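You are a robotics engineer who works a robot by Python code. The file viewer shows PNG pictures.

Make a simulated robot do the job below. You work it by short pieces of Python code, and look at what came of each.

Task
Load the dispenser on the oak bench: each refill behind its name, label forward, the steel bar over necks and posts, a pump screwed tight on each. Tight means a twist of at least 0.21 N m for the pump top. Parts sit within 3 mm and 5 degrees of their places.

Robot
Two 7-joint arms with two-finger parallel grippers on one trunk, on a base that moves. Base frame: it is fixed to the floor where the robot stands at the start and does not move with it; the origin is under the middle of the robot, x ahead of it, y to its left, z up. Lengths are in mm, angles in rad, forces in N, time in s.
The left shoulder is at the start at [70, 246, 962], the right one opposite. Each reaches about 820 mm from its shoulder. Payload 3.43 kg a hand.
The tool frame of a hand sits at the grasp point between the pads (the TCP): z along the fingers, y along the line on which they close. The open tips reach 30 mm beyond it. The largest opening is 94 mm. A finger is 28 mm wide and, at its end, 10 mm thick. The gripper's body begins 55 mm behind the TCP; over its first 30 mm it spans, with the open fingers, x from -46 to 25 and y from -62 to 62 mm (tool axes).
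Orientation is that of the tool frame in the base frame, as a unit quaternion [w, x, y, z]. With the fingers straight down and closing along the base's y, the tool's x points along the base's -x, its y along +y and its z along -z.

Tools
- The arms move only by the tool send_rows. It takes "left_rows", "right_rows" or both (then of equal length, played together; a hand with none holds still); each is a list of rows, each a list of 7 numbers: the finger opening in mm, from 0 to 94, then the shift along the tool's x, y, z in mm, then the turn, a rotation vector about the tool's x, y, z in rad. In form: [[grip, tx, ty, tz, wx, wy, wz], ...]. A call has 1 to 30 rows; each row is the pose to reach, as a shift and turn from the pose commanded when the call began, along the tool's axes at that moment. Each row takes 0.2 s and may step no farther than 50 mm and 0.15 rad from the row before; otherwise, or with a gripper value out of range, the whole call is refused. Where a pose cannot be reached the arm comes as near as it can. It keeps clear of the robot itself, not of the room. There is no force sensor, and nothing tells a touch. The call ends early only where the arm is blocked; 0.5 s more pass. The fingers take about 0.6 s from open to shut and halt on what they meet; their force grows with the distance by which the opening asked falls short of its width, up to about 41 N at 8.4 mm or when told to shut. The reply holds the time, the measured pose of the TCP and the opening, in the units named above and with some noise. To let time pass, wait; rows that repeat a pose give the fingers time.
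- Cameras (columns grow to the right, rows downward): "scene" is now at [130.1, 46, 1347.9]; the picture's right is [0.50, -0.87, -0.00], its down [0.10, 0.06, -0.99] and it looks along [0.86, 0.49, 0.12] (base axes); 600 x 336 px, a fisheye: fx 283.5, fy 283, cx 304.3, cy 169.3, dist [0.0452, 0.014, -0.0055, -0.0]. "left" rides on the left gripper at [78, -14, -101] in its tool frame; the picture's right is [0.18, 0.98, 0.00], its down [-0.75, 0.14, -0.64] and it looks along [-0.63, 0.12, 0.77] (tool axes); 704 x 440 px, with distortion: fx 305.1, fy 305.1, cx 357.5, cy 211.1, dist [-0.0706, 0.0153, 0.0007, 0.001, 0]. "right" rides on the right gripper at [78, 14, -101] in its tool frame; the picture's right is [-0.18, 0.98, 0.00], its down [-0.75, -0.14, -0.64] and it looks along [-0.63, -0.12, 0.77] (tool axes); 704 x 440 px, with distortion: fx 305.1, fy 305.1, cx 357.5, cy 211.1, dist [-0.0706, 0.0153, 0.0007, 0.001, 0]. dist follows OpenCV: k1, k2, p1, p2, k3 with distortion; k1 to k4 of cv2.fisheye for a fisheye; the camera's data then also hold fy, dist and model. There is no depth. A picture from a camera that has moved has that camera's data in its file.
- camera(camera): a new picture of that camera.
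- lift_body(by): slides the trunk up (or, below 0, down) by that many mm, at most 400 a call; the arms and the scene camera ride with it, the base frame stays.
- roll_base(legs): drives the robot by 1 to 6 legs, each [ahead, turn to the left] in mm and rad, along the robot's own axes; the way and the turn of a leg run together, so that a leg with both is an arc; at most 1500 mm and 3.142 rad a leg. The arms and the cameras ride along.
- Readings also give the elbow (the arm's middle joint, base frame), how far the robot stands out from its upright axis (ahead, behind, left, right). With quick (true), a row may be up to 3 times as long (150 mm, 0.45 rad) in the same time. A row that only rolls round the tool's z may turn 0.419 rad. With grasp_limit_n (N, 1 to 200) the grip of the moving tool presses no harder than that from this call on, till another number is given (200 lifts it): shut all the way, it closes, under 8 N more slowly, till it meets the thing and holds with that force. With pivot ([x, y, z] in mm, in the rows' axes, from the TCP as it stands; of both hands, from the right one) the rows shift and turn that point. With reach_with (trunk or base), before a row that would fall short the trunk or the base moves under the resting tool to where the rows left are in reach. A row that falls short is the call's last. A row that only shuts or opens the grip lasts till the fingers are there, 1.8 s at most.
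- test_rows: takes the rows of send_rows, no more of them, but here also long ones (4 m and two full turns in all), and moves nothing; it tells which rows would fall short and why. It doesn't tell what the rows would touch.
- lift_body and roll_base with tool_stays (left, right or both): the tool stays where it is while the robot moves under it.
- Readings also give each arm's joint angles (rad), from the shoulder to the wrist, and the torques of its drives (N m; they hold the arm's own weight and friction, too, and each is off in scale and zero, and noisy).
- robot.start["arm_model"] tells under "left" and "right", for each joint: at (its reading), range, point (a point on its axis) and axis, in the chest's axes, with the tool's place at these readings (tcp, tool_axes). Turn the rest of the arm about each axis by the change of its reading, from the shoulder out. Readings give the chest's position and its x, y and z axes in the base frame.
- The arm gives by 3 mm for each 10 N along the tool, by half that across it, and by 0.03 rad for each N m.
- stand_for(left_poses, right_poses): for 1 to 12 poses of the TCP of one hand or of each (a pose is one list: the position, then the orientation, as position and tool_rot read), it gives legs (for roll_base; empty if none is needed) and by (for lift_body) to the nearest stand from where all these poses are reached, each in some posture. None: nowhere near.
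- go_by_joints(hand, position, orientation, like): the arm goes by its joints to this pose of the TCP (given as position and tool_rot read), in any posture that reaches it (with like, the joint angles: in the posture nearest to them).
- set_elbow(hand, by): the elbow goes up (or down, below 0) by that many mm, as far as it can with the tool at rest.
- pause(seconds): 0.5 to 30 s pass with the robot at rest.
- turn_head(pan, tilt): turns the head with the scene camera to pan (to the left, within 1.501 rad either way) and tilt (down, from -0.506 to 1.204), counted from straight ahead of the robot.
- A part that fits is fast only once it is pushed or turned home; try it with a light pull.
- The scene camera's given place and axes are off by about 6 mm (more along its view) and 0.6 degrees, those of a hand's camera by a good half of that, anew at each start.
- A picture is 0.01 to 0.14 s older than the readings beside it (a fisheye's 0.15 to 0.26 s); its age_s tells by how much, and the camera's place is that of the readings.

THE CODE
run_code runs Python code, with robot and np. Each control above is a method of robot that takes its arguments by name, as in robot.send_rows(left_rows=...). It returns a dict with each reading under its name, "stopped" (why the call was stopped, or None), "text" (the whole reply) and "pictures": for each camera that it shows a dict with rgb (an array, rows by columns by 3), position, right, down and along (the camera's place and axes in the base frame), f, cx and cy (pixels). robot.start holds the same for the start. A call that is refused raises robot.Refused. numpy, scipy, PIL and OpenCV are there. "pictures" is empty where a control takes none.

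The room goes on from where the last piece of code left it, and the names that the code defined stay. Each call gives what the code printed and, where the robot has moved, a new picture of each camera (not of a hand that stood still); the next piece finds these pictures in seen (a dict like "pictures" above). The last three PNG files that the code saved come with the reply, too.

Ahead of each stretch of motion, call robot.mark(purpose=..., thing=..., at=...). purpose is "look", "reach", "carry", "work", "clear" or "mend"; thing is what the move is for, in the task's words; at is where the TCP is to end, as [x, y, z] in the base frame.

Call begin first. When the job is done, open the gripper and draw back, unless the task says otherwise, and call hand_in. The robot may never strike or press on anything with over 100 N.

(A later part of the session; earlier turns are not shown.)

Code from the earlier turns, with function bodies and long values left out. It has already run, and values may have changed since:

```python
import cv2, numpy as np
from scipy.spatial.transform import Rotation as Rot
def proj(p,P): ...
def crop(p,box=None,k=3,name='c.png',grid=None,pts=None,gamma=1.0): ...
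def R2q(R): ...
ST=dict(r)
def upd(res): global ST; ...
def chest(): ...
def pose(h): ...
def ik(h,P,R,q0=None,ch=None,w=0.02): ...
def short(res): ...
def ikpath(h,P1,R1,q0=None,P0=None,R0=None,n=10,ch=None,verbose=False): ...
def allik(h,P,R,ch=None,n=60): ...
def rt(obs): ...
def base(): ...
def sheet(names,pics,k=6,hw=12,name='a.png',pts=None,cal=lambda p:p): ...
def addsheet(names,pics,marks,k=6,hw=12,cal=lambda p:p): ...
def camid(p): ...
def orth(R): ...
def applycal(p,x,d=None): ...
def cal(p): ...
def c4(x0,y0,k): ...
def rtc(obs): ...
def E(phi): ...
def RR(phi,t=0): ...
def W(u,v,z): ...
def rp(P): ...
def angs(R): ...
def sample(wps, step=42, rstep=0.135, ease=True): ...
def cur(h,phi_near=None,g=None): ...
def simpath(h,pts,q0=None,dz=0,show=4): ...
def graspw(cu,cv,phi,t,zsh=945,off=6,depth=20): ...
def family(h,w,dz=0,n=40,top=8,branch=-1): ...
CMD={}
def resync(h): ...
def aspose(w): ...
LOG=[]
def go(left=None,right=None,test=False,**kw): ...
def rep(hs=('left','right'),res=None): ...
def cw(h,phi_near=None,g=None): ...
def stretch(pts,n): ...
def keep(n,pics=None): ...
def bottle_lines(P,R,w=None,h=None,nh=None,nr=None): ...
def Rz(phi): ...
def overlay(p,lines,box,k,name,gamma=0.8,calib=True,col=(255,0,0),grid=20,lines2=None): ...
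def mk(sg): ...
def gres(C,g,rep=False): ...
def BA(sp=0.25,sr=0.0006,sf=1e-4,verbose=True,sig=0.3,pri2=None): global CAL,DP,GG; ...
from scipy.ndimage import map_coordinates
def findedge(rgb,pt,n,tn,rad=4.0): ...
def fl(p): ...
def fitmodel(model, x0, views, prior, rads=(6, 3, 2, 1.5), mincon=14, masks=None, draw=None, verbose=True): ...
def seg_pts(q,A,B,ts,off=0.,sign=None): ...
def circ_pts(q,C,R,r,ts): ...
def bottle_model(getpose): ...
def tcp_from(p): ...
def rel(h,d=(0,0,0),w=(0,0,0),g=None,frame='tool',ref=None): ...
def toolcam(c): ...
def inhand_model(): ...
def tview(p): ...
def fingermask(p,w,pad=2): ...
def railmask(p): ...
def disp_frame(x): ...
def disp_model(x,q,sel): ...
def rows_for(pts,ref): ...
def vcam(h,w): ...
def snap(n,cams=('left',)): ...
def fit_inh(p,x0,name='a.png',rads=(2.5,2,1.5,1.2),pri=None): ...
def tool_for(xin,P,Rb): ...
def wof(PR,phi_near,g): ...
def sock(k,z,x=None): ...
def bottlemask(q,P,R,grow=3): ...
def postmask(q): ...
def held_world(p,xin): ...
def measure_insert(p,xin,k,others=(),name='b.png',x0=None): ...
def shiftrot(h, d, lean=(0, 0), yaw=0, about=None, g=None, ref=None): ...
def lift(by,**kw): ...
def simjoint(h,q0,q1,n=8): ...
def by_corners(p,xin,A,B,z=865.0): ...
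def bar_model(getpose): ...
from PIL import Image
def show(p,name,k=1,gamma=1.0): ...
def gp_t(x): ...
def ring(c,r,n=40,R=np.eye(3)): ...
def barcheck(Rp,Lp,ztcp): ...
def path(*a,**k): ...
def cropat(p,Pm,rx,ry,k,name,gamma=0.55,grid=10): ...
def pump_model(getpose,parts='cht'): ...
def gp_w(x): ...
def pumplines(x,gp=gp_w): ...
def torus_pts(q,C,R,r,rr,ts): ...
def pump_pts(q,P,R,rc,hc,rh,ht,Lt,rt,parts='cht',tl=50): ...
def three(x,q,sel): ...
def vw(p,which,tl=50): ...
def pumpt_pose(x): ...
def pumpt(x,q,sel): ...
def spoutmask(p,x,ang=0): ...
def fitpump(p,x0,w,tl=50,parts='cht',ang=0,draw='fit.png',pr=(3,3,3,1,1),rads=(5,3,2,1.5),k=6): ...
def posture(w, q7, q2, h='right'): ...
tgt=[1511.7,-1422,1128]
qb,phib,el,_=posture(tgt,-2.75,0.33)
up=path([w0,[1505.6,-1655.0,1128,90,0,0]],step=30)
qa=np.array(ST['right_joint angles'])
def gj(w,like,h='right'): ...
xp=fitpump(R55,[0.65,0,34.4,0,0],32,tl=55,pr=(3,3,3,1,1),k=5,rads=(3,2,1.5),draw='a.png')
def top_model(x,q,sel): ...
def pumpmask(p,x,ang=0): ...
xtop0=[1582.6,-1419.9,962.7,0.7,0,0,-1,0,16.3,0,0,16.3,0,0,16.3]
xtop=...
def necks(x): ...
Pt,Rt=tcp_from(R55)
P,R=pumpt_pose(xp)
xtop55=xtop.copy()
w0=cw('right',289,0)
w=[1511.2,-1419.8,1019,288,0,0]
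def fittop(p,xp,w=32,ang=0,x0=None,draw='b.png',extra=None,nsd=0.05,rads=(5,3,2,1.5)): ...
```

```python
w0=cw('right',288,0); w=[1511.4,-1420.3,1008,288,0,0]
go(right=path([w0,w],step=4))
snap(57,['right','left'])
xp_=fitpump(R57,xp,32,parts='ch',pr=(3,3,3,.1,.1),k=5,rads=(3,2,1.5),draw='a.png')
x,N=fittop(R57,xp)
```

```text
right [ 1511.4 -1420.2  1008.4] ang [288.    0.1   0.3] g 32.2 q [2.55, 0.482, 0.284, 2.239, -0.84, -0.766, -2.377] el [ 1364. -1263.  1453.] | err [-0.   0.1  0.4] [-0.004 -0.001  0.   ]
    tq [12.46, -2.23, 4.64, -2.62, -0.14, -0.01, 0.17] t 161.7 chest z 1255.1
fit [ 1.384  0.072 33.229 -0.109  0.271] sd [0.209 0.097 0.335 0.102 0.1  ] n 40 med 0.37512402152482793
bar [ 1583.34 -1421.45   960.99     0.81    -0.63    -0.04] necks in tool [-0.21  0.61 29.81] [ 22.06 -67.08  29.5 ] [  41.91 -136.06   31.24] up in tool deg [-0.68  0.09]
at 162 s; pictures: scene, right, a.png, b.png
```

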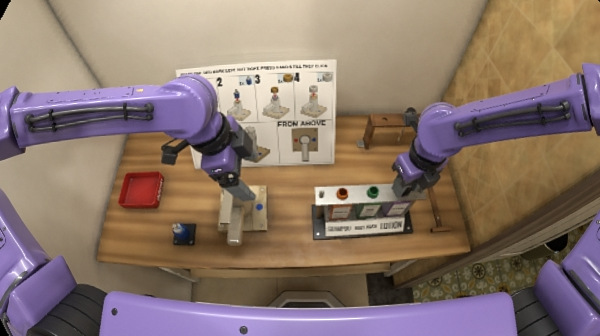

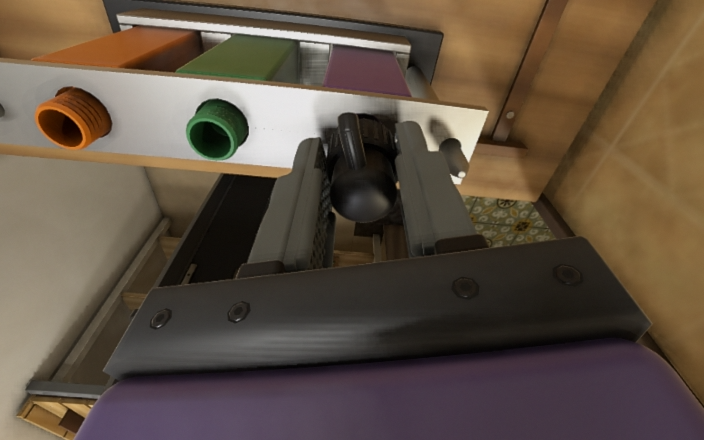

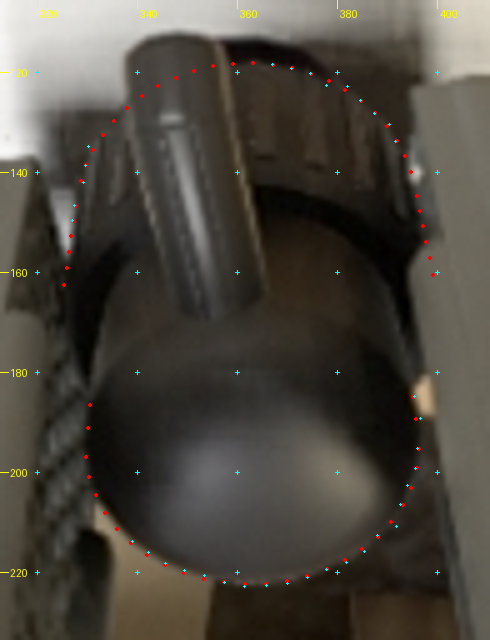

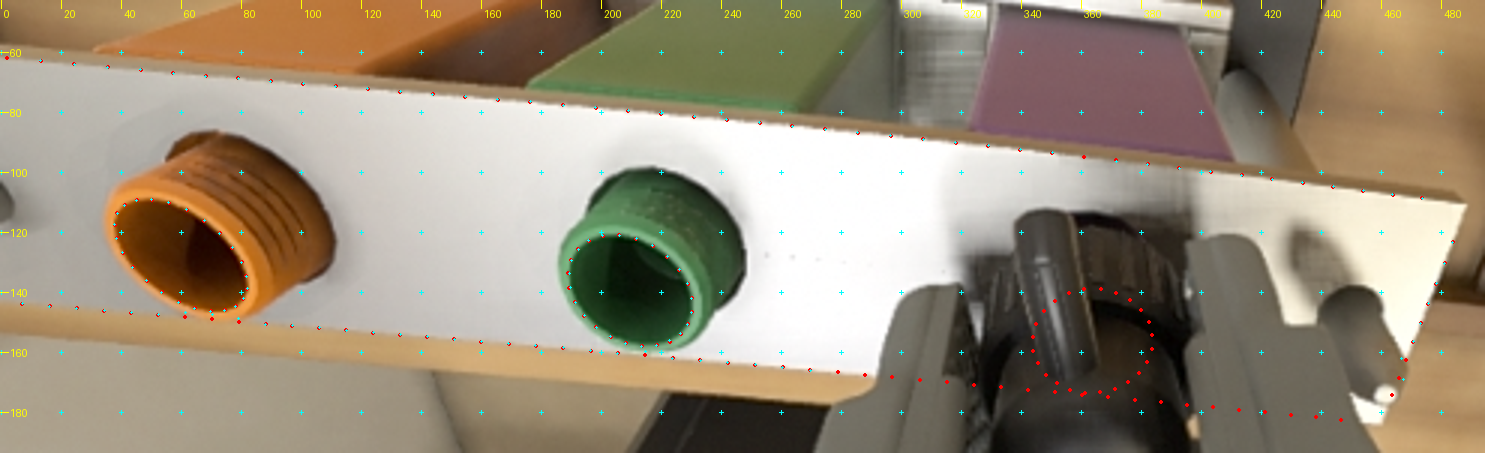

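```python
w0=cw('right',288,0); w=[1511.3,-1420.0,1003,288,0,0]
go(right=path([w0,w],step=2.5))
snap(58,['right','left'])
xp_=fitpump(R58,xp,32,parts='ch',pr=(3,3,3,.1,.1),k=5,rads=(3,2,1.5),draw='a.png')
x,N=fittop(R58,xp)
```

```text
right [ 1511.1 -1419.4  1006.5] ang [288.    0.1   0.1] g 32.2 q [2.541, 0.482, 0.283, 2.236, -0.845, -0.763, -2.379] el [ 1360. -1263.  1455.] | err [-0.2  0.6  3.5] [-0.002 -0.001  0.   ]
    tq [9.76, -1.56, 2.45, -0.86, -0.23, 0.16, 0.02] t 162.7 chest z 1254.0
fit [ 1.372  0.067 33.23  -0.109  0.271] sd [0.23  0.102 0.342 0.102 0.1  ] n 40 med 0.31476280810789625
bar [ 1582.92 -1421.38   962.95     0.65    -0.46    -0.04] necks in tool [-0.2   0.22 28.26] [ 22.18 -67.44  28.01] [  42.07 -136.49   29.82] up in tool deg [-0.52  0.08]
at 163 s; pictures: scene, a.png, b.png
```

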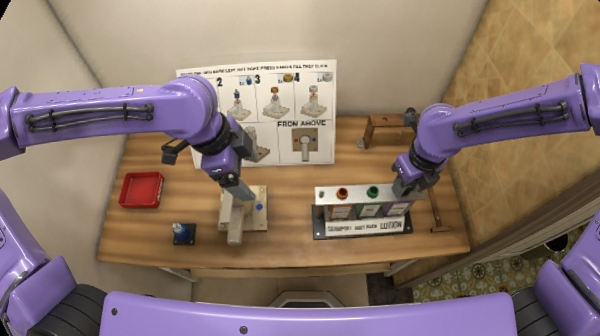

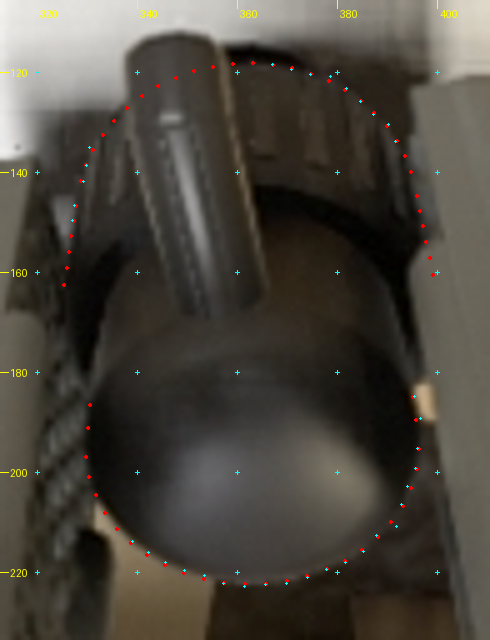

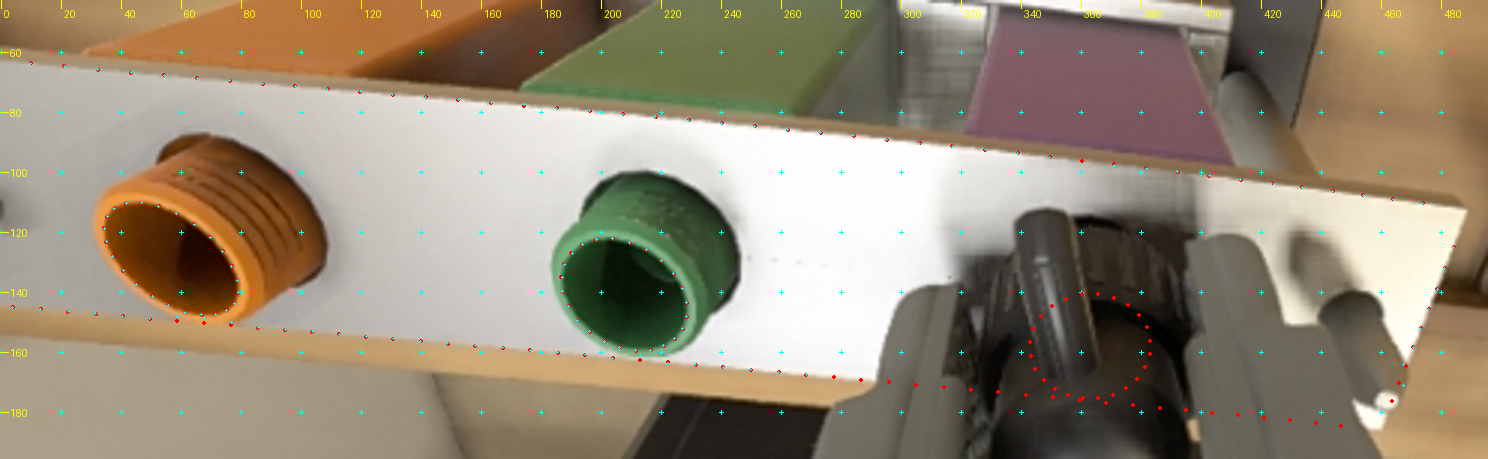

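```python
robot.mark(purpose='work',thing='pump',at=list(W(1511.3,-1420.0,998)))
SL=[]
def spout_angle(p,x):
    # azimuth of the spout about the pump axis, in the tool frame, by the darkness/edges of its two sides
    T=tview(p); P,R=pumpt_pose(x); rgb=fl(T); best=[]
    for a in np.arange(-40,40.1,0.5):
        Q=Rot.from_rotvec([0,0,np.radians(a)]).as_matrix()@R; s=0
        for sg in(-1,1):
            uv,n=seg_pts(T,P+Q@[15,0,31.5],P+Q@[26,0,31.5],np.linspace(0,1,10),3.45,sg)
            f=lambda d:np.stack([map_coordinates(rgb[...,c],[(uv+d*n)[:,1],(uv+d*n)[:,0]],order=1) for c in range(3)],1)
            s+=np.linalg.norm(f(1)-f(-1),axis=1).mean()
        best.append((s,a))
    return max(best)[1]
def twist(deg,dz=0,per=15,phi=None,duv=(0,0),**kw):
    global PHI
    w0=cw('right',PHI,0); n=max(1,int(np.ceil(abs(deg)/per)))
    rows=[[w0[0]+duv[0]*i/n,w0[1]+duv[1]*i/n,w0[2]+dz*i/n,w0[3]-deg*i/n,0,0] for i in range(1,n+1)]
    r=go(right=rows,**kw); PHI=w0[3]-deg; return r
PHI=288
twist(90,dz=0,grasp_limit_n=14)
snap(59,['right','left'])
xp_=fitpump(R59,xp,32,parts='ch',pr=(3,3,3,.1,.1),k=5,rads=(3,2,1.5),draw='a.png')
x,N=fittop(R59,xp)
print('spout',spout_angle(R58,xp),spout_angle(R59,xp))
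```

```text
right [ 1513.  -1420.1  1006.2] ang [198.4   0.2  -0.3] g 32.5 q [2.618, 0.136, 0.131, 2.239, -0.319, -0.492, -1.344] el [ 1454. -1267.  1486.] | err [ 1.7 -0.1  3.2] [ 0.005 -0.004 -0.006]
    tq [9.91, -0.73, 0.12, -2.05, -0.09, -0.05, 0.1] t 164.5 chest z 1253.8
fit [ 0.818 -0.06  33.949 -0.145  0.264] sd [0.2   0.083 0.253 0.102 0.101] n 40 med 0.09140509711339084
bar [ 1581.43 -1420.23   962.55     0.93     0.8      1.66] necks in tool [ 1.02 -0.27 24.9 ] [-66.7  -22.29  27.33] [-134.62  -42.66   31.78] up in tool deg [-1.5  -1.56]
spout 0.0 -3.0
at 165 s; pictures: scene, right, a.png, b.png
```

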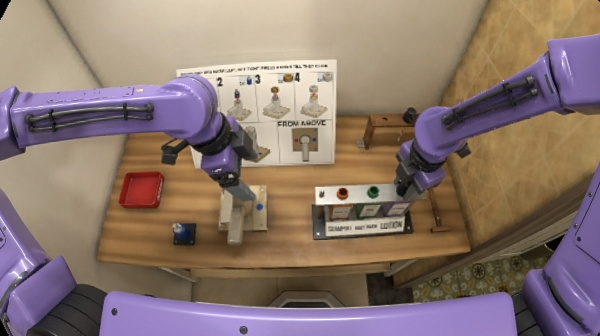

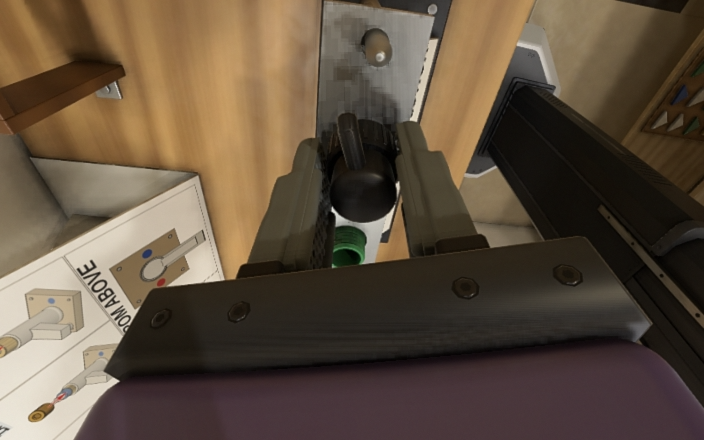

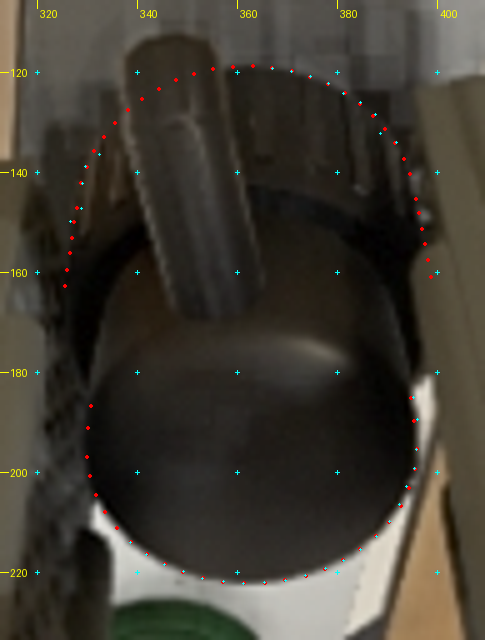

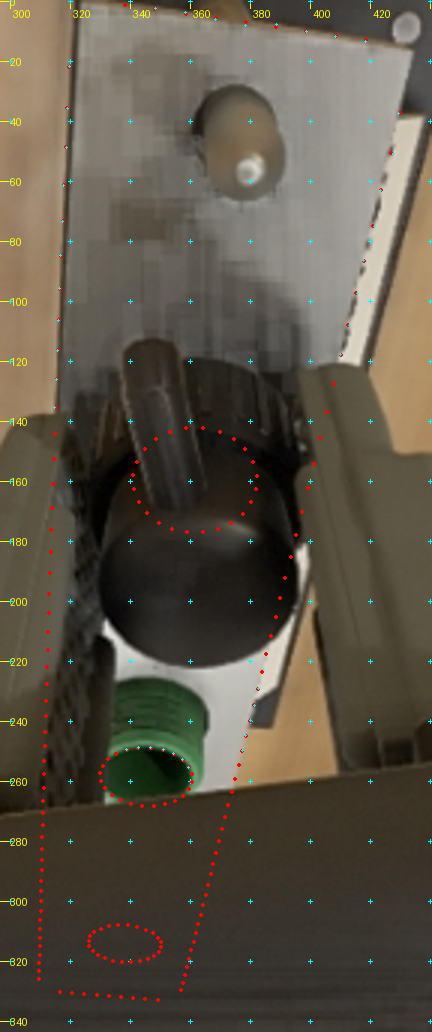

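```python
twist(90,dz=0)
snap(60,['right','left'])
def fittop(p,xp,w=32,ang=0,x0=None,draw='b.png',extra=None,nsd=0.02,rads=(5,3,2,1.5),tsd=0.03):
    m=pumpmask(p,xp,ang)|fingermask(p,w)|railmask(p)
    if extra is not None: m=m|extra
    x=fitmodel(top_model,xtop55 if x0 is None else x0,[cal(p)],[3,3,3,.5,tsd,tsd]+[nsd]*9,rads=rads,masks=[m],draw=[(draw,3)] if draw else None,verbose=False)
    Pt,Rt=tcp_from(p); N=[Rt.T@(n-Pt) for n in necks(x)]
    print('bar',np.round(x[:6],2),'necks in tool',*[np.round(n,2) for n in N])
    return x,N
xtop55[4:6]=0
for p in(R56,R57,R58,R59,R60): x,N=fittop(p,xp)
xp_=fitpump(R60,xp,32,parts='ch',pr=(3,3,3,.1,.1),k=5,rads=(3,2,1.5),draw='a.png')
ims=[crop(p,(295,215,350,275),8,'c.png',gamma=0.6) for p in(L58,L59,L60)]
def strip(ims,name):
    o=Image.new('RGB',(sum(i.width for i in ims),max(i.height for i in ims))); x=0
    for i in ims: o.paste(i,(x,0)); x+=i.width
    o.save(name)
strip(ims,'c.png')
```

```text
right [ 1511.4 -1421.4  1005.7] ang [108.3   0.1  -0.1] g 32.5 q [2.639, -0.145, 0.04, 2.238, 0.389, -0.468, -0.379] el [ 1532. -1265.  1491.] | err [ 0.1 -1.4  2.7] [ 0.001 -0.002 -0.006]
    tq [11.27, 1.25, -0.08, -2.13, 0.07, 0.03, 0.11] t 166.3 chest z 1254.0
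bar [ 1583.06 -1420.77   961.55     0.72    -0.02     0.01] necks in tool [ 1.64  0.17 39.79] [ 23.74 -67.59  39.55] [  43.78 -136.66   41.37]
bar [ 1583.4  -1421.42   960.9      0.76    -0.01     0.01] necks in tool [-0.11  0.57 29.84] [ 22.01 -67.17  29.58] [  41.92 -135.36   30.61]
bar [ 1582.96 -1421.29   962.76     0.65    -0.01     0.02] necks in tool [-0.16  0.17 28.37] [ 22.1  -67.53  28.2 ] [  42.19 -135.65   29.09]
bar [ 1581.69 -1420.32   963.36     0.95     0.       0.01] necks in tool [ 1.21 -0.07 26.14] [-66.55 -22.1   26.51] [-134.56  -42.53   28.94]
bar [ 1583.09 -1418.75   962.88     0.68     0.01    -0.1 ] necks in tool [ 1.11 -0.41 26.36] [-21.71  67.1   26.08] [-41.81 135.24  27.85]
fit [ 0.743  0.027 33.968 -0.108  0.26 ] sd [0.212 0.087 0.273 0.102 0.102] n 40 med 0.1295230295487062
at 166 s; pictures: scene, right, b.png, a.png, c.png
```

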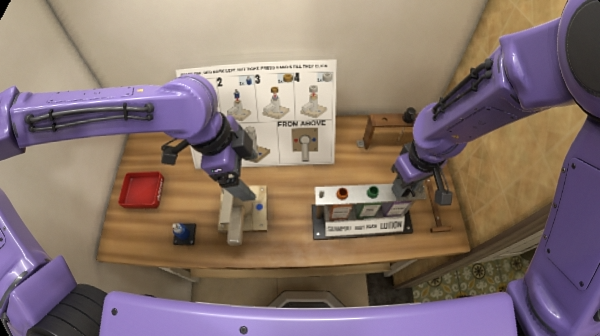

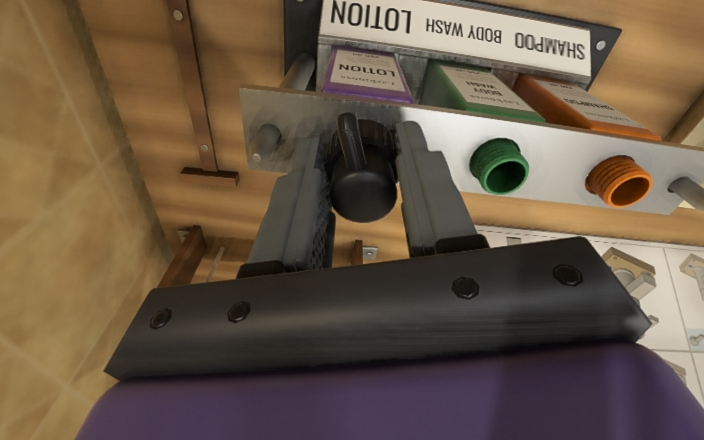

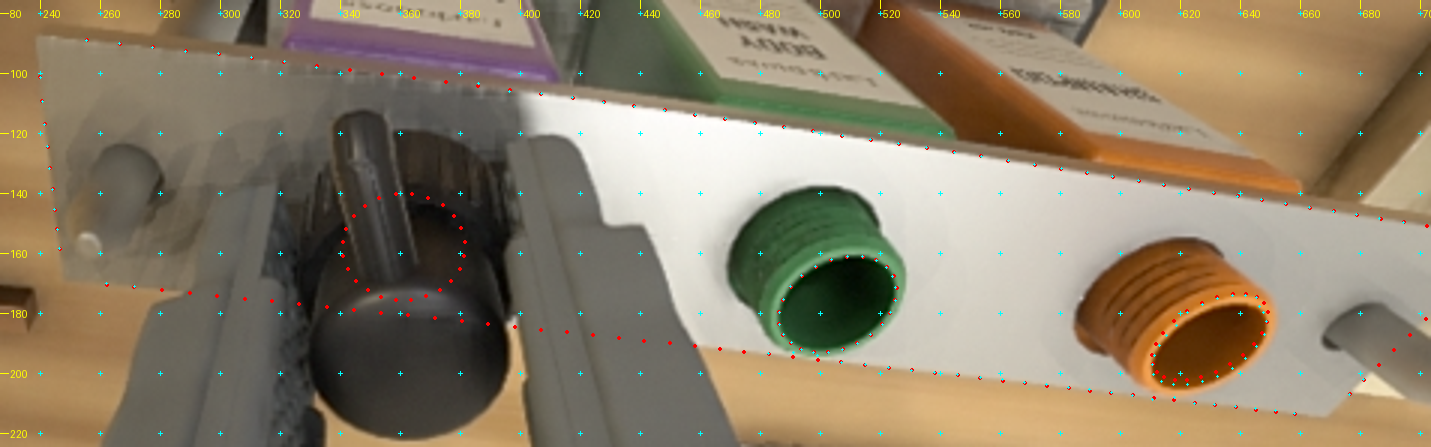

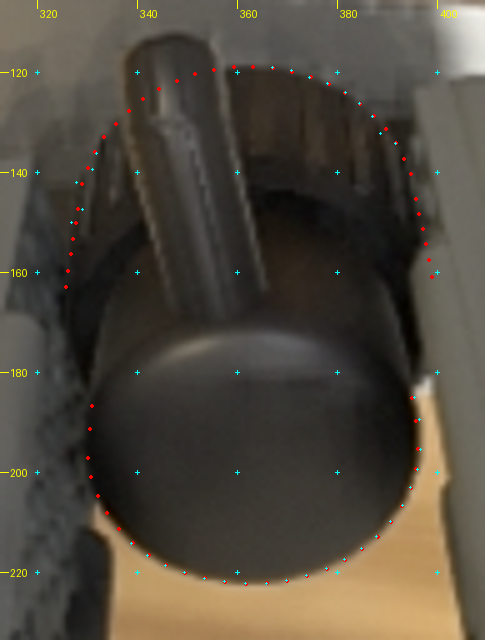

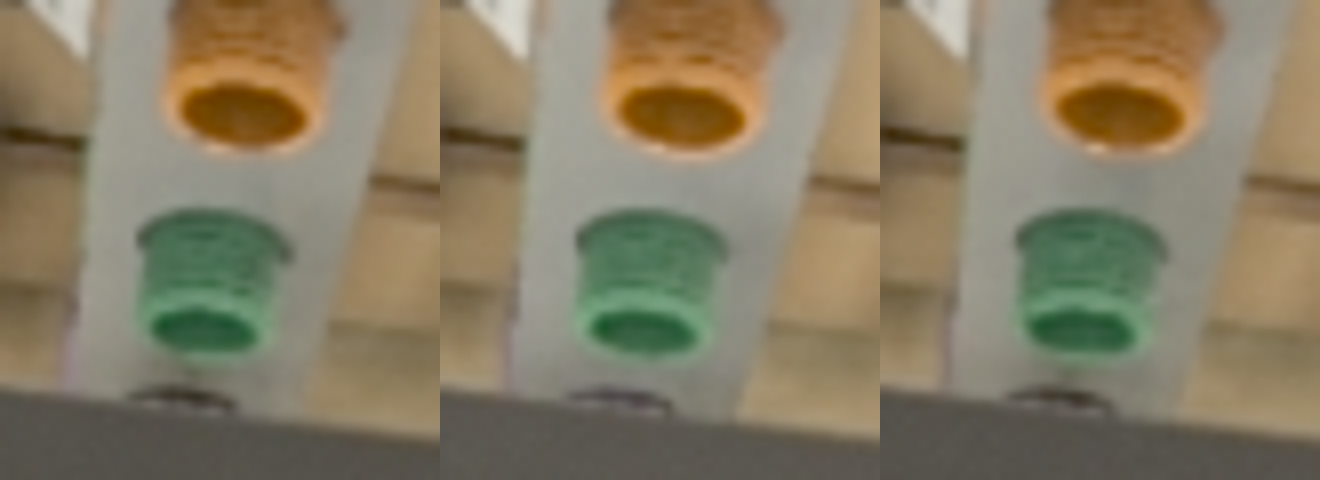

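```python
twist(180,dz=-1.2)
snap(61,['right','left'])
x,N=fittop(R61,xp)
xp_=fitpump(R61,xp,32,parts='ch',pr=(3,3,3,.1,.1),k=5,rads=(3,2,1.5),draw='a.png')
print(spout_angle(R61,xp))
```

```text
right [ 1511.6 -1419.9  1003.3] ang [288.5   0.1   0.1] g 32.5 q [2.637, -0.291, -0.007, 2.234, 0.74, -0.536, 2.506] el [ 1573. -1258.  1484.] | err [0.3 0.1 1.5] [-0.002 -0.001 -0.008]
    tq [11.05, 2.72, -1.06, -2.43, 0.2, 0.07, 0.09] t 169.4 chest z 1253.7
bar [ 1582.57 -1420.86   962.67     0.43    -0.84    -0.48] necks in tool [-0.57  0.88 24.8 ] [ 22.94 -66.39  24.16] [  43.18 -134.51   25.63]
fit [ 2.302  0.332 31.909 -0.132  0.28 ] sd [0.301 0.104 0.376 0.098 0.101] n 40 med 0.3015257946618207
-0.5
at 169 s; pictures: scene, right, b.png, a.png
```

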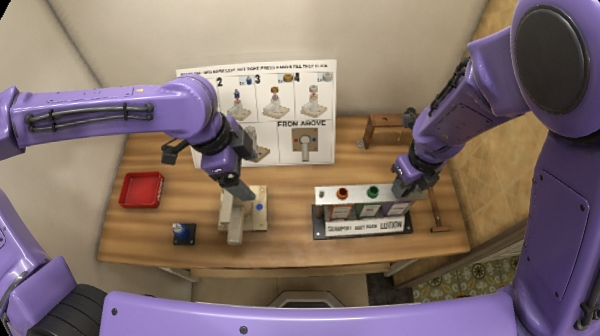

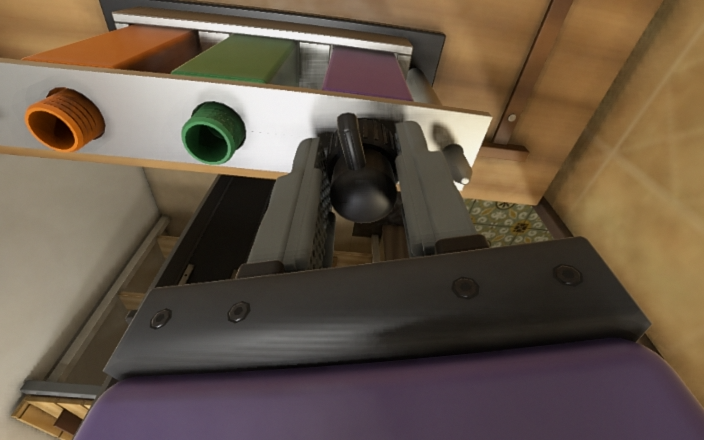

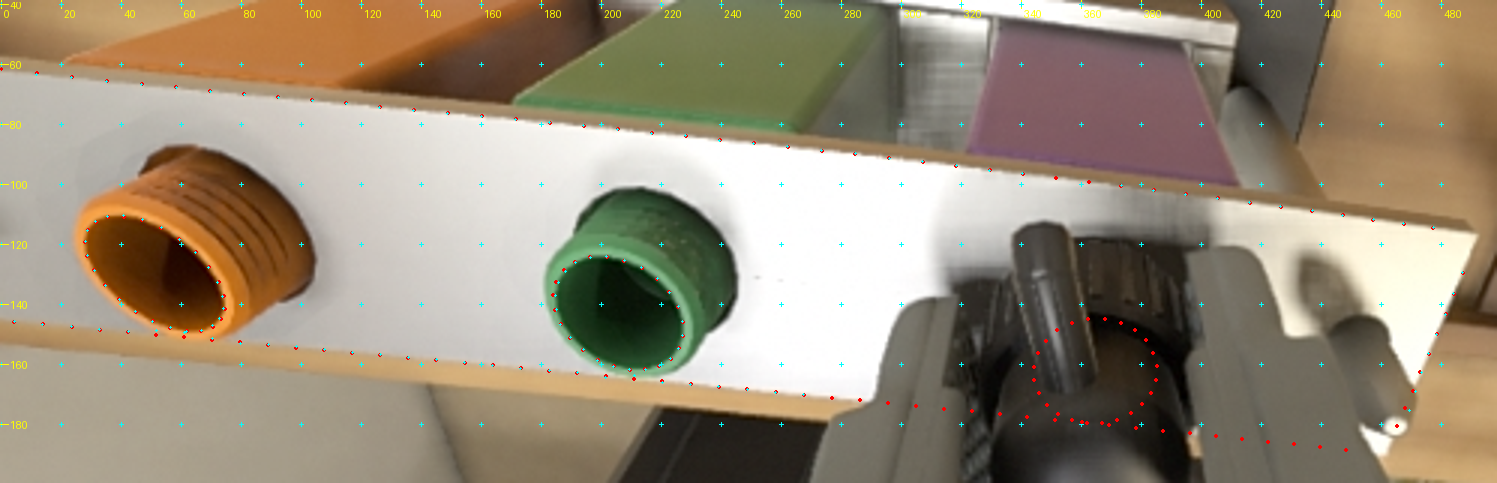

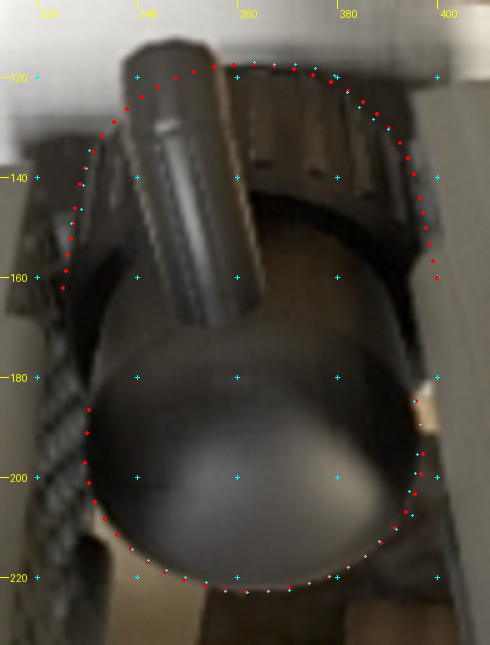

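```python
w0=cw('right',PHI,0); print(w0)
zc=ST['right_position'][2]
o=[*w0[:2],zc,PHI,0,44]; top=[*w0[:2],zc+46,PHI,0,44]
qa=simpath('right',path([o,top],step=20))
def posture_phi(w,phi,q7s=(-2.9,-1.9)):
    # posture with q7 about -2.7 that gives this phi
    best=None
    for q2 in np.arange(-0.3,0.55,0.01):
        q,ph,el,e=posture(w,-2.7,q2)
        d=abs((ph-phi+180)%360-180)
        if best is None or d<best[0]: best=(d,q,ph,el)
    return best
d,qb,ph,el=posture_phi(top,288); print(d,qb,ph,el)
simjoint('right',qa,qb,8)
```

```text
[np.float64(1511.2999999999997), np.float64(-1420.0000000000002), np.float64(1001.8), np.float64(-72.0), np.float64(-0.0), 0]
   [ 1511. -1420.  1049.   -72.     0.] [ 2.79 -0.32 -0.01  2.25  0.74 -0.69  2.6 ] err 0.0 0.0 el [ 1580. -1222.  1502.]
0.33647895481595924 [ 2.731  0.3    0.199  2.252 -0.448 -0.721 -2.7  ] 288.33647895481596 [ 1410. -1231.  1497.]
[ 1511. -1420.  1049.] [288.   0.   0.] tip z 1019 el [ 1580. -1222.  1502.] wrist [ 1511. -1420.  1239.]
[ 1512. -1412.  1047.] [333.   1.  -2.] tip z 1015 el [ 1559. -1225.  1506.] wrist [ 1512. -1420.  1237.]
[ 1513. -1406.  1046.] [18. -2. -4.] tip z 1012 el [ 1538. -1228.  1510.] wrist [ 1512. -1420.  1235.]
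[ 1513. -1402.  1045.] [63. -5. -2.] tip z 1012 el [ 1517. -1230.  1511.] wrist [ 1512. -1420.  1234.]
[ 1512. -1401.  1045.] [109.  -5.   2.] tip z 1012 el [ 1495. -1232.  1511.] wrist [ 1513. -1420.  1234.]
[ 1512. -1402.  1045.] [154.  -3.   5.] tip z 1011 el [ 1473. -1232.  1510.] wrist [ 1513. -1420.  1234.]
[ 1512. -1406.  1046.] [199.   1.   4.] tip z 1012 el [ 1452. -1233.  1507.] wrist [ 1513. -1420.  1235.]
[ 1511. -1412.  1047.] [244.   2.   1.] tip z 1016 el [ 1431. -1232.  1503.] wrist [ 1512. -1420.  1237.]
[ 1511. -1420.  1049.] [288.  -0.   0.] tip z 1019 el [ 1410. -1231.  1497.] wrist [ 1511. -1420.  1239.]
at 169 s; pictures: none, as the robot has not moved
```

```python
def regrip_up(phi_new,rise=52,g=44):
    global PHI
    w0=cw('right',PHI,0); zc=ST['right_position'][2]
    robot.mark(purpose='reach',thing='pump',at=list(W(w0[0],w0[1],zc)))
    o=[*w0[:2],zc,PHI,0,g]; top=[*w0[:2],zc+rise,PHI,0,g]
    r=go(right=[o,o]+path([o,top],step=24))
    assert not r['stopped'] and ST['right_grip_width']>g-3
    d,qb,ph,el=posture_phi(top,phi_new); print(np.round(qb,2),el)
    r=gj([*top[:3],phi_new,0],qb); PHI=phi_new
    return zc
zc=regrip_up(288)
snap(62,['right'])
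xq=fitpump(R62,[0,0,34+52,0,0],44,parts='ch',pr=(3,3,3,.1,.1),k=6,draw='a.png')
x,N=fittop(R62,xq,44)
print(spout_angle(R62,xq))
```

```text
right [ 1512.8 -1418.5  1056.8] ang [287.8   0.2   0.2] g 44.4 q [2.813, -0.278, 0.005, 2.26, 0.651, -0.691, 2.67] el [ 1570. -1219.  1508.] | err [1.5 1.5 1.5] [-0.003 -0.003  0.004]
    tq [11.59, 3.02, -2.08, -4.39, -0.16, -0.04, 0.14] t 171.1 chest z 1254.5
[ 2.75  0.31  0.2   2.26 -0.44 -0.74 -2.7 ] [ 1409. -1227.  1500.]
right [ 1509.7 -1420.5  1055. ] ang [288.1  -0.2   0.2] g 44.4 q [2.747, 0.328, 0.209, 2.26, -0.473, -0.75, -2.66] el [ 1404. -1229.  1498.] | err [-1.6 -0.5 -0.3] [-0.003  0.003 -0.002]
    tq [12.48, -1.59, 3.27, -3.61, -0.27, 0.08, 0.02] t 176.6 chest z 1254.5
fit [ 0.67   0.33  84.02   0.013 -0.022] sd [0.203 0.061 0.383 0.094 0.106] n 61 med 0.1437317983636789
bar [ 1582.66 -1420.45   963.18     0.67     0.       0.  ] necks in tool [-0.65  0.33 76.15] [ 21.31 -67.46  76.1 ] [  41.83 -136.02   78.1 ]
-17.0
at 177 s; pictures: scene, right, a.png, b.png
```

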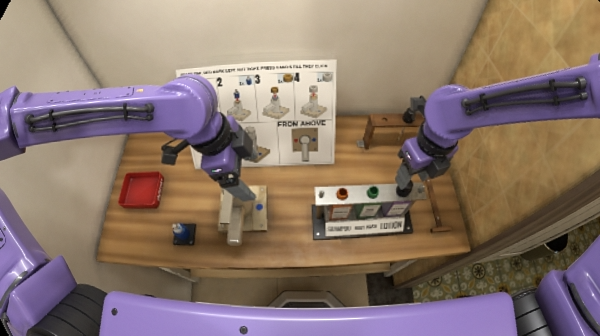

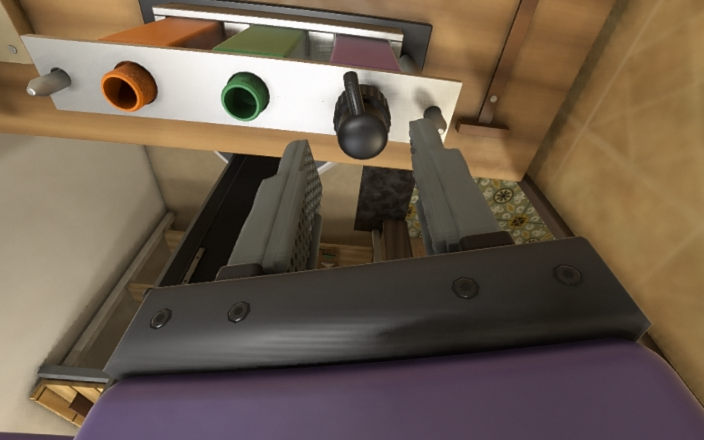

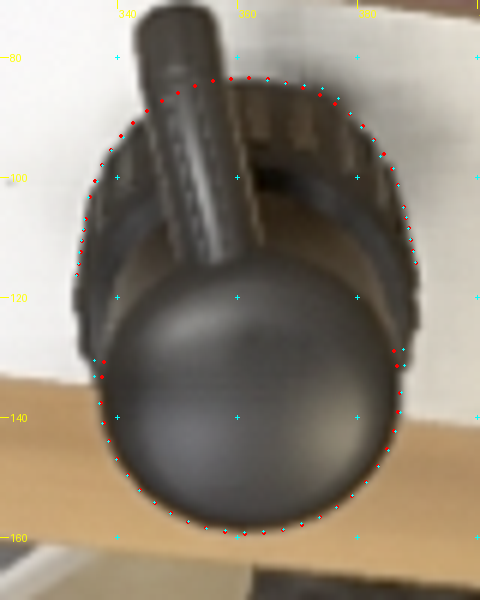

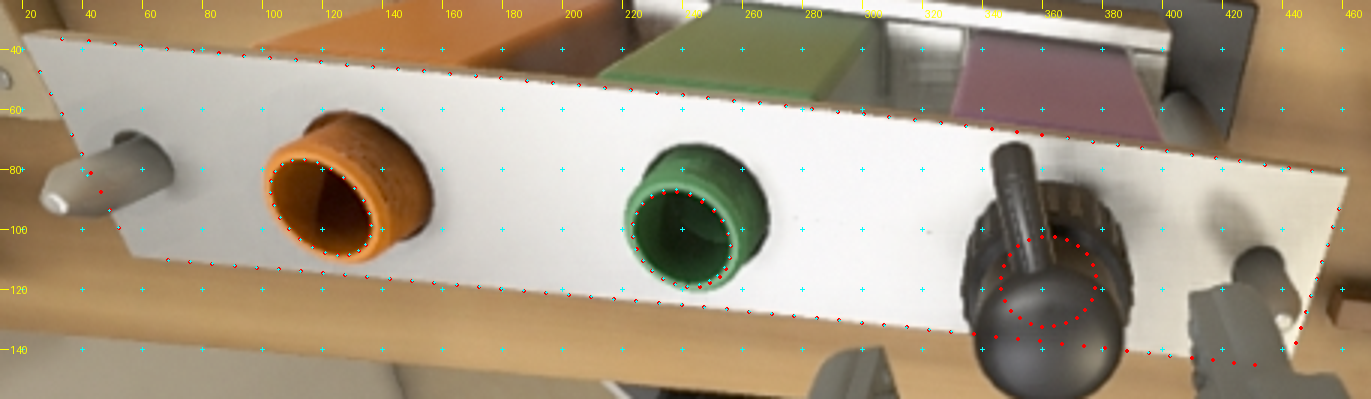

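```python
w0=cw('right',PHI,44); w=[1511.1,-1420.3,1004.6,PHI,0,41]
go(right=path([w0,w],step=18))
snap(63,['right'])
xq=fitpump(R63,[0.3,0,34,0,0],41,parts='ch',pr=(3,3,3,.1,.1),k=6,draw='a.png',rads=(3,2,1.5))
x,N=fittop(R63,xq,41)
```

```text
right [ 1512.8 -1420.6  1004.2] ang [288.1  -0.1   0.2] g 41.4 q [2.581, 0.325, 0.213, 2.236, -0.67, -0.625, -2.562] el [ 1405. -1268.  1473.] | err [ 1.7 -0.3 -0.4] [-0.004  0.001 -0.002]
    tq [11.8, -1.56, 2.84, -2.65, -0.13, 0.08, 0.1] t 177.9 chest z 1254.4
fit [-0.144  0.177 34.756  0.053 -0.004] sd [0.217 0.068 0.264 0.127 0.1  ] n 59 med 0.2905119588866923
bar [ 1581.48 -1420.21   961.47     0.66    -0.01     0.01] necks in tool [-1.87  0.21 27.17] [ 20.69 -67.4   27.05] [  40.98 -135.46   27.88]
at 178 s; pictures: scene, right, a.png, b.png
```

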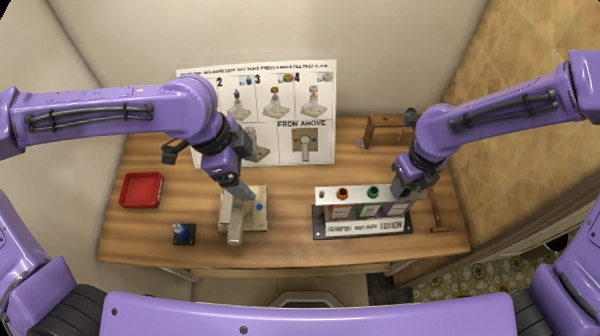

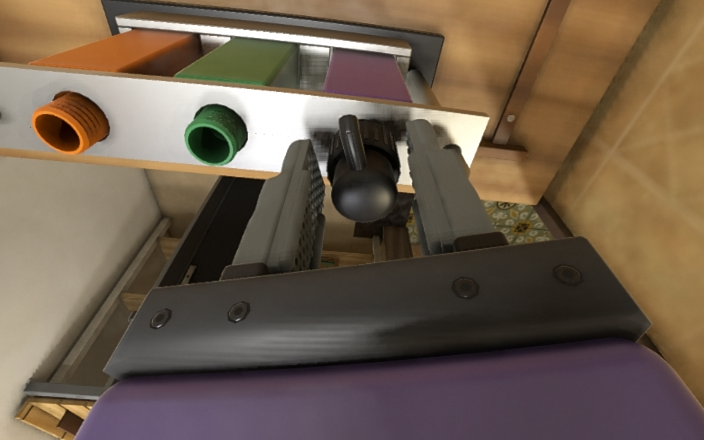

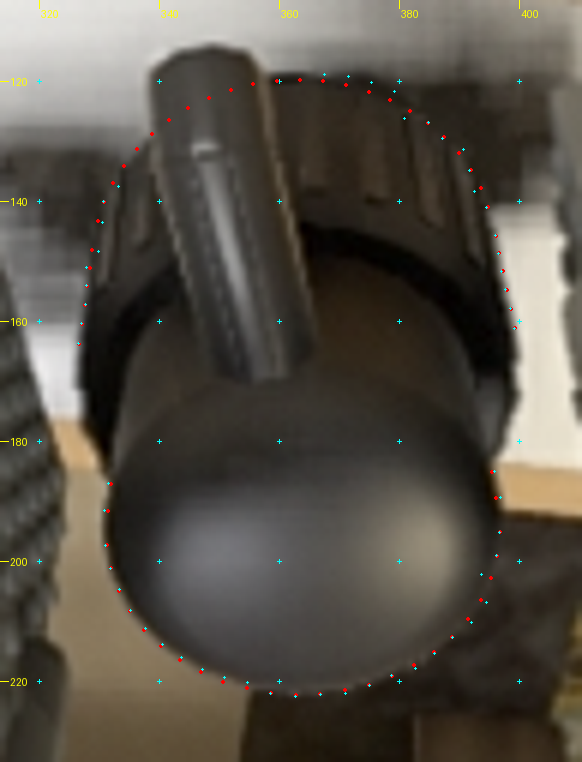

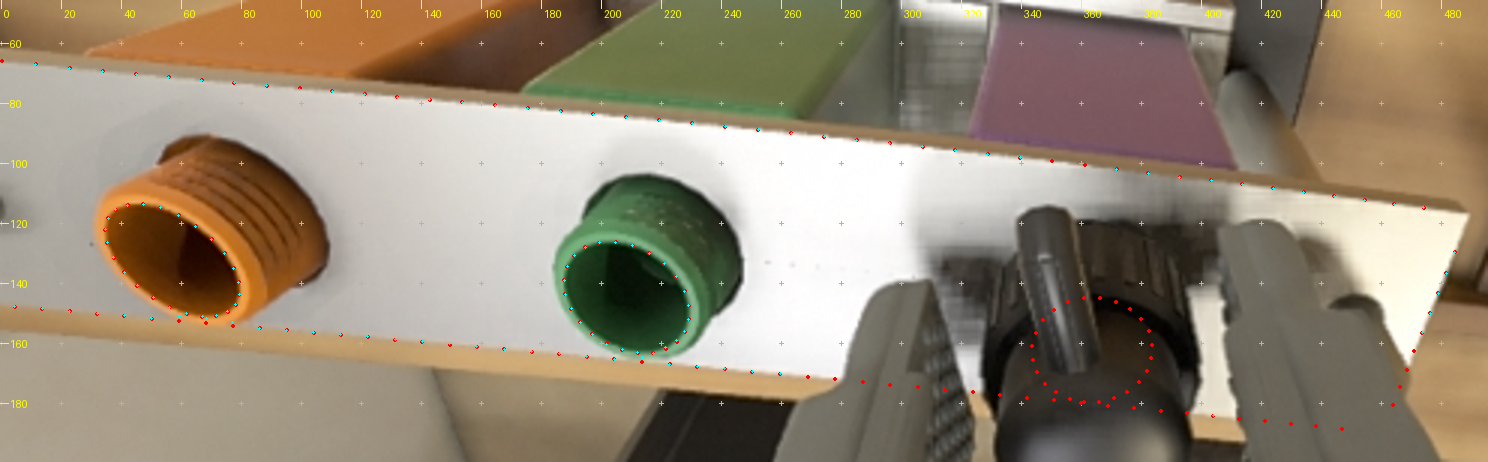

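```python
def tq7(n=3):
    v=[]
    for i in range(n):
        r=robot.camera(camera='right')
        if 'right_joint torques' in r: v.append(r['right_joint torques'][6])
    return v
robot.mark(purpose='work',thing='pump',at=list(W(1511.1,-1420.3,1001)))
go(right=[cw('right',PHI,0)],grasp_limit_n=14)
print('readings via camera',tq7(4))
import io,contextlib
def quiet(f,*a,**k):
    with contextlib.redirect_stdout(io.StringIO()): return f(*a,**k)
TOT=360; PITCH=3.1
def step(deg,extra=0,per=15,**kw):
    global TOT
    r=quiet(twist,deg,dz=-PITCH*deg/360-extra,per=per,**kw); TOT+=deg
    P,R=pose('right'); e=np.degrees(Rot.from_matrix(CMD['right'][1].T@R).as_rotvec()[2]); t=ST['right_joint torques']
    print(f"tot {TOT} phi {PHI} err {np.round(rp(P)-rp(CMD['right'][0]),1)} z {P[2]} lag {e:.2f} g {ST['right_grip_width']} q2 {ST['right_joint angles'][1]} q7 {ST['right_joint angles'][6]} tq1 {t[0]} tq7 {t[6]}",r['stopped'] or '')
    return t[6],r['stopped']
for i in range(6):
    t,st=step(30,extra=0.8 if i==0 else 0)
    if t>0.22 or st: break
snap(64,['right'])
crop(R64,(310,100,415,230),6,'a.png',gamma=0.55,grid=10)
x,N=fittop(R64,xq,32)
```

```text
right [ 1512.8 -1420.4  1004. ] ang [288.1  -0.1   0.2] g 32.7 q [2.581, 0.325, 0.213, 2.236, -0.672, -0.623, -2.562] el [ 1405. -1268.  1473.] | err [ 1.7 -0.1 -0.6] [-0.004  0.001 -0.002]
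    tq [12.57, 0.14, 3.0, -2.71, -0.09, -0.05, 0.04] t 179.0 chest z 1254.4
readings via camera []
tot 390 phi 258.0 err [ 1.2 -0.1  0.2] z 1003.7 lag -0.00 g 32.7 q2 0.211 q7 -2.22 tq1 11.01 tq7 0.13 
tot 420 phi 228.0 err [ 1.6 -1.5  1.5] z 1004.8 lag -0.11 g 32.7 q2 0.106 q7 -1.89 tq1 10.72 tq7 0.08 
tot 450 phi 198.0 err [-0.5 -0.6  0.7] z 1003.7 lag -0.10 g 32.7 q2 0.01 q7 -1.587 tq1 11.16 tq7 0.08 
tot 480 phi 168.0 err [-1.4  1.2  1.7] z 1004.5 lag -0.16 g 32.7 q2 -0.063 q7 -1.258 tq1 10.67 tq7 0.1 
tot 510 phi 138.0 err [-1.   1.5  1.7] z 1004.2 lag -0.06 g 32.7 q2 -0.162 q7 -0.951 tq1 9.97 tq7 0.12 
tot 540 phi 108.0 err [-0.9  1.1  1.7] z 1004.0 lag -0.09 g 32.7 q2 -0.246 q7 -0.579 tq1 10.92 tq7 0.09 
bar [ 1583.17 -1419.46   963.61     1.08     1.37    -0.55] necks in tool [-0.04 -0.86 25.2 ] [-21.7   67.02  24.58] [-41.76 135.17  25.97]
at 185 s; pictures: scene, right, a.png, b.png
```

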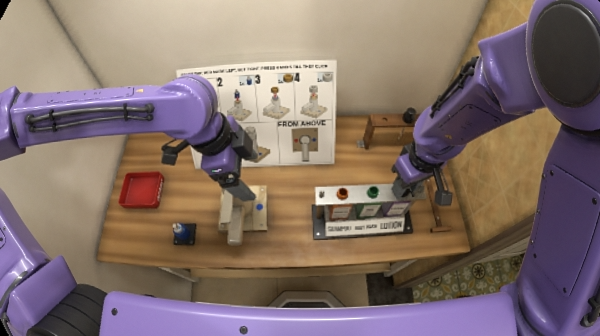

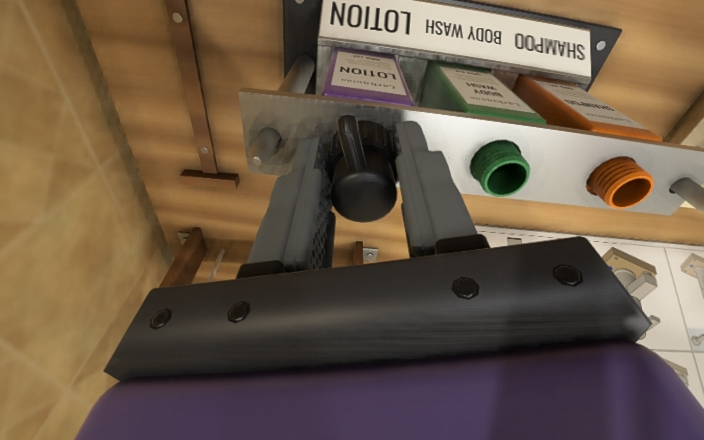

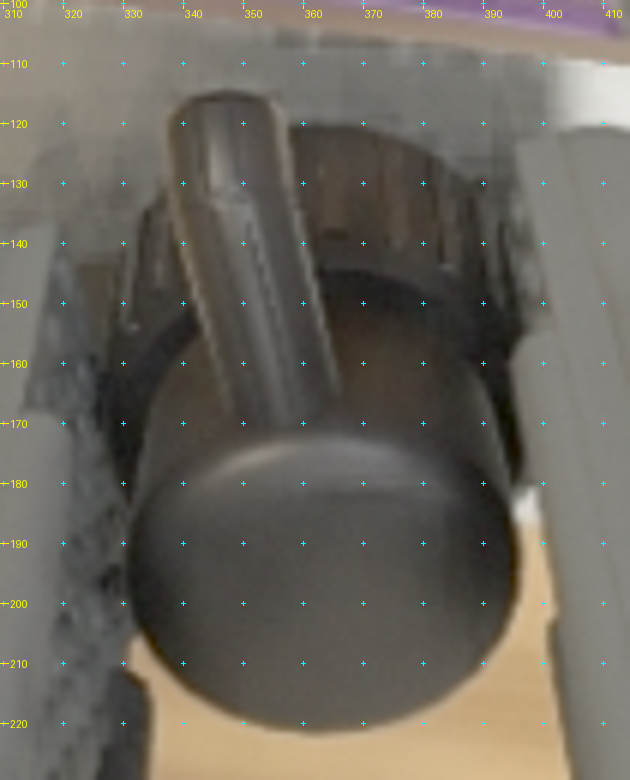

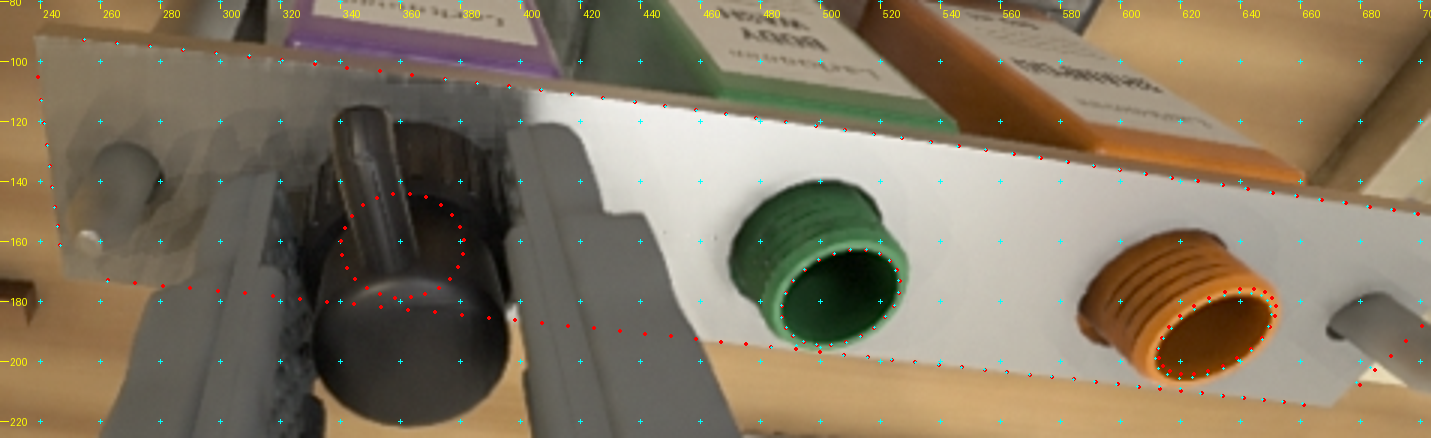

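```python
xq_=fitpump(R64,xq,32,parts='ch',pr=(3,3,3,.1,.1),k=6,draw='a.png',rads=(3,2,1.5))
PITCH=2.7
for i in range(6):
    t,st=step(30)
    if t>0.22 or st: break
snap(65,['right'])
xq_=fitpump(R65,xq,32,parts='ch',pr=(3,3,3,.1,.1),k=6,draw='a.png',rads=(3,2,1.5))
crop(R65,(310,100,415,230),6,'a.png',gamma=0.55,grid=10)
x,N=fittop(R65,xq,32)
```

```text
fit [-0.474  0.029 35.387  0.043 -0.015] sd [0.183 0.075 0.249 0.096 0.102] n 42 med 0.14005581191256394
tot 570 phi 78.0 err [0.7 1.1 1.9] z 1003.9 lag 0.05 g 32.7 q2 -0.239 q7 -0.047 tq1 10.91 tq7 0.11 
tot 600 phi 48.0 err [0.8 0.9 1.9] z 1003.7 lag 0.06 g 32.7 q2 -0.237 q7 0.478 tq1 11.33 tq7 0.11 
tot 630 phi 18.0 err [0.5 0.3 1.6] z 1003.2 lag -0.01 g 32.7 q2 -0.237 q7 1.007 tq1 10.38 tq7 0.16 
tot 660 phi -12.0 err [ 1.3 -0.8  1.9] z 1003.3 lag -0.05 g 32.7 q2 -0.246 q7 1.522 tq1 9.88 tq7 0.14 
tot 690 phi -42.0 err [ 1.1 -1.2  2. ] z 1003.1 lag -0.06 g 32.7 q2 -0.244 q7 2.044 tq1 10.39 tq7 0.1 
tot 720 phi -72.0 err [ 1.5 -0.8  2.6] z 1003.5 lag -0.12 g 32.7 q2 -0.278 q7 2.517 tq1 11.69 tq7 0.09 
fit [ 0.223  0.235 34.291  0.025 -0.001] sd [0.279 0.094 0.352 0.108 0.1  ] n 37 med 0.34539905452094155
bar [ 1581.95 -1420.25   963.5      0.5     -0.77    -0.48] necks in tool [-1.91  0.65 23.67] [ 21.09 -66.8   23.28] [  40.83 -135.06   24.98]
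at 191 s; pictures: scene, right, a.png, b.png
```

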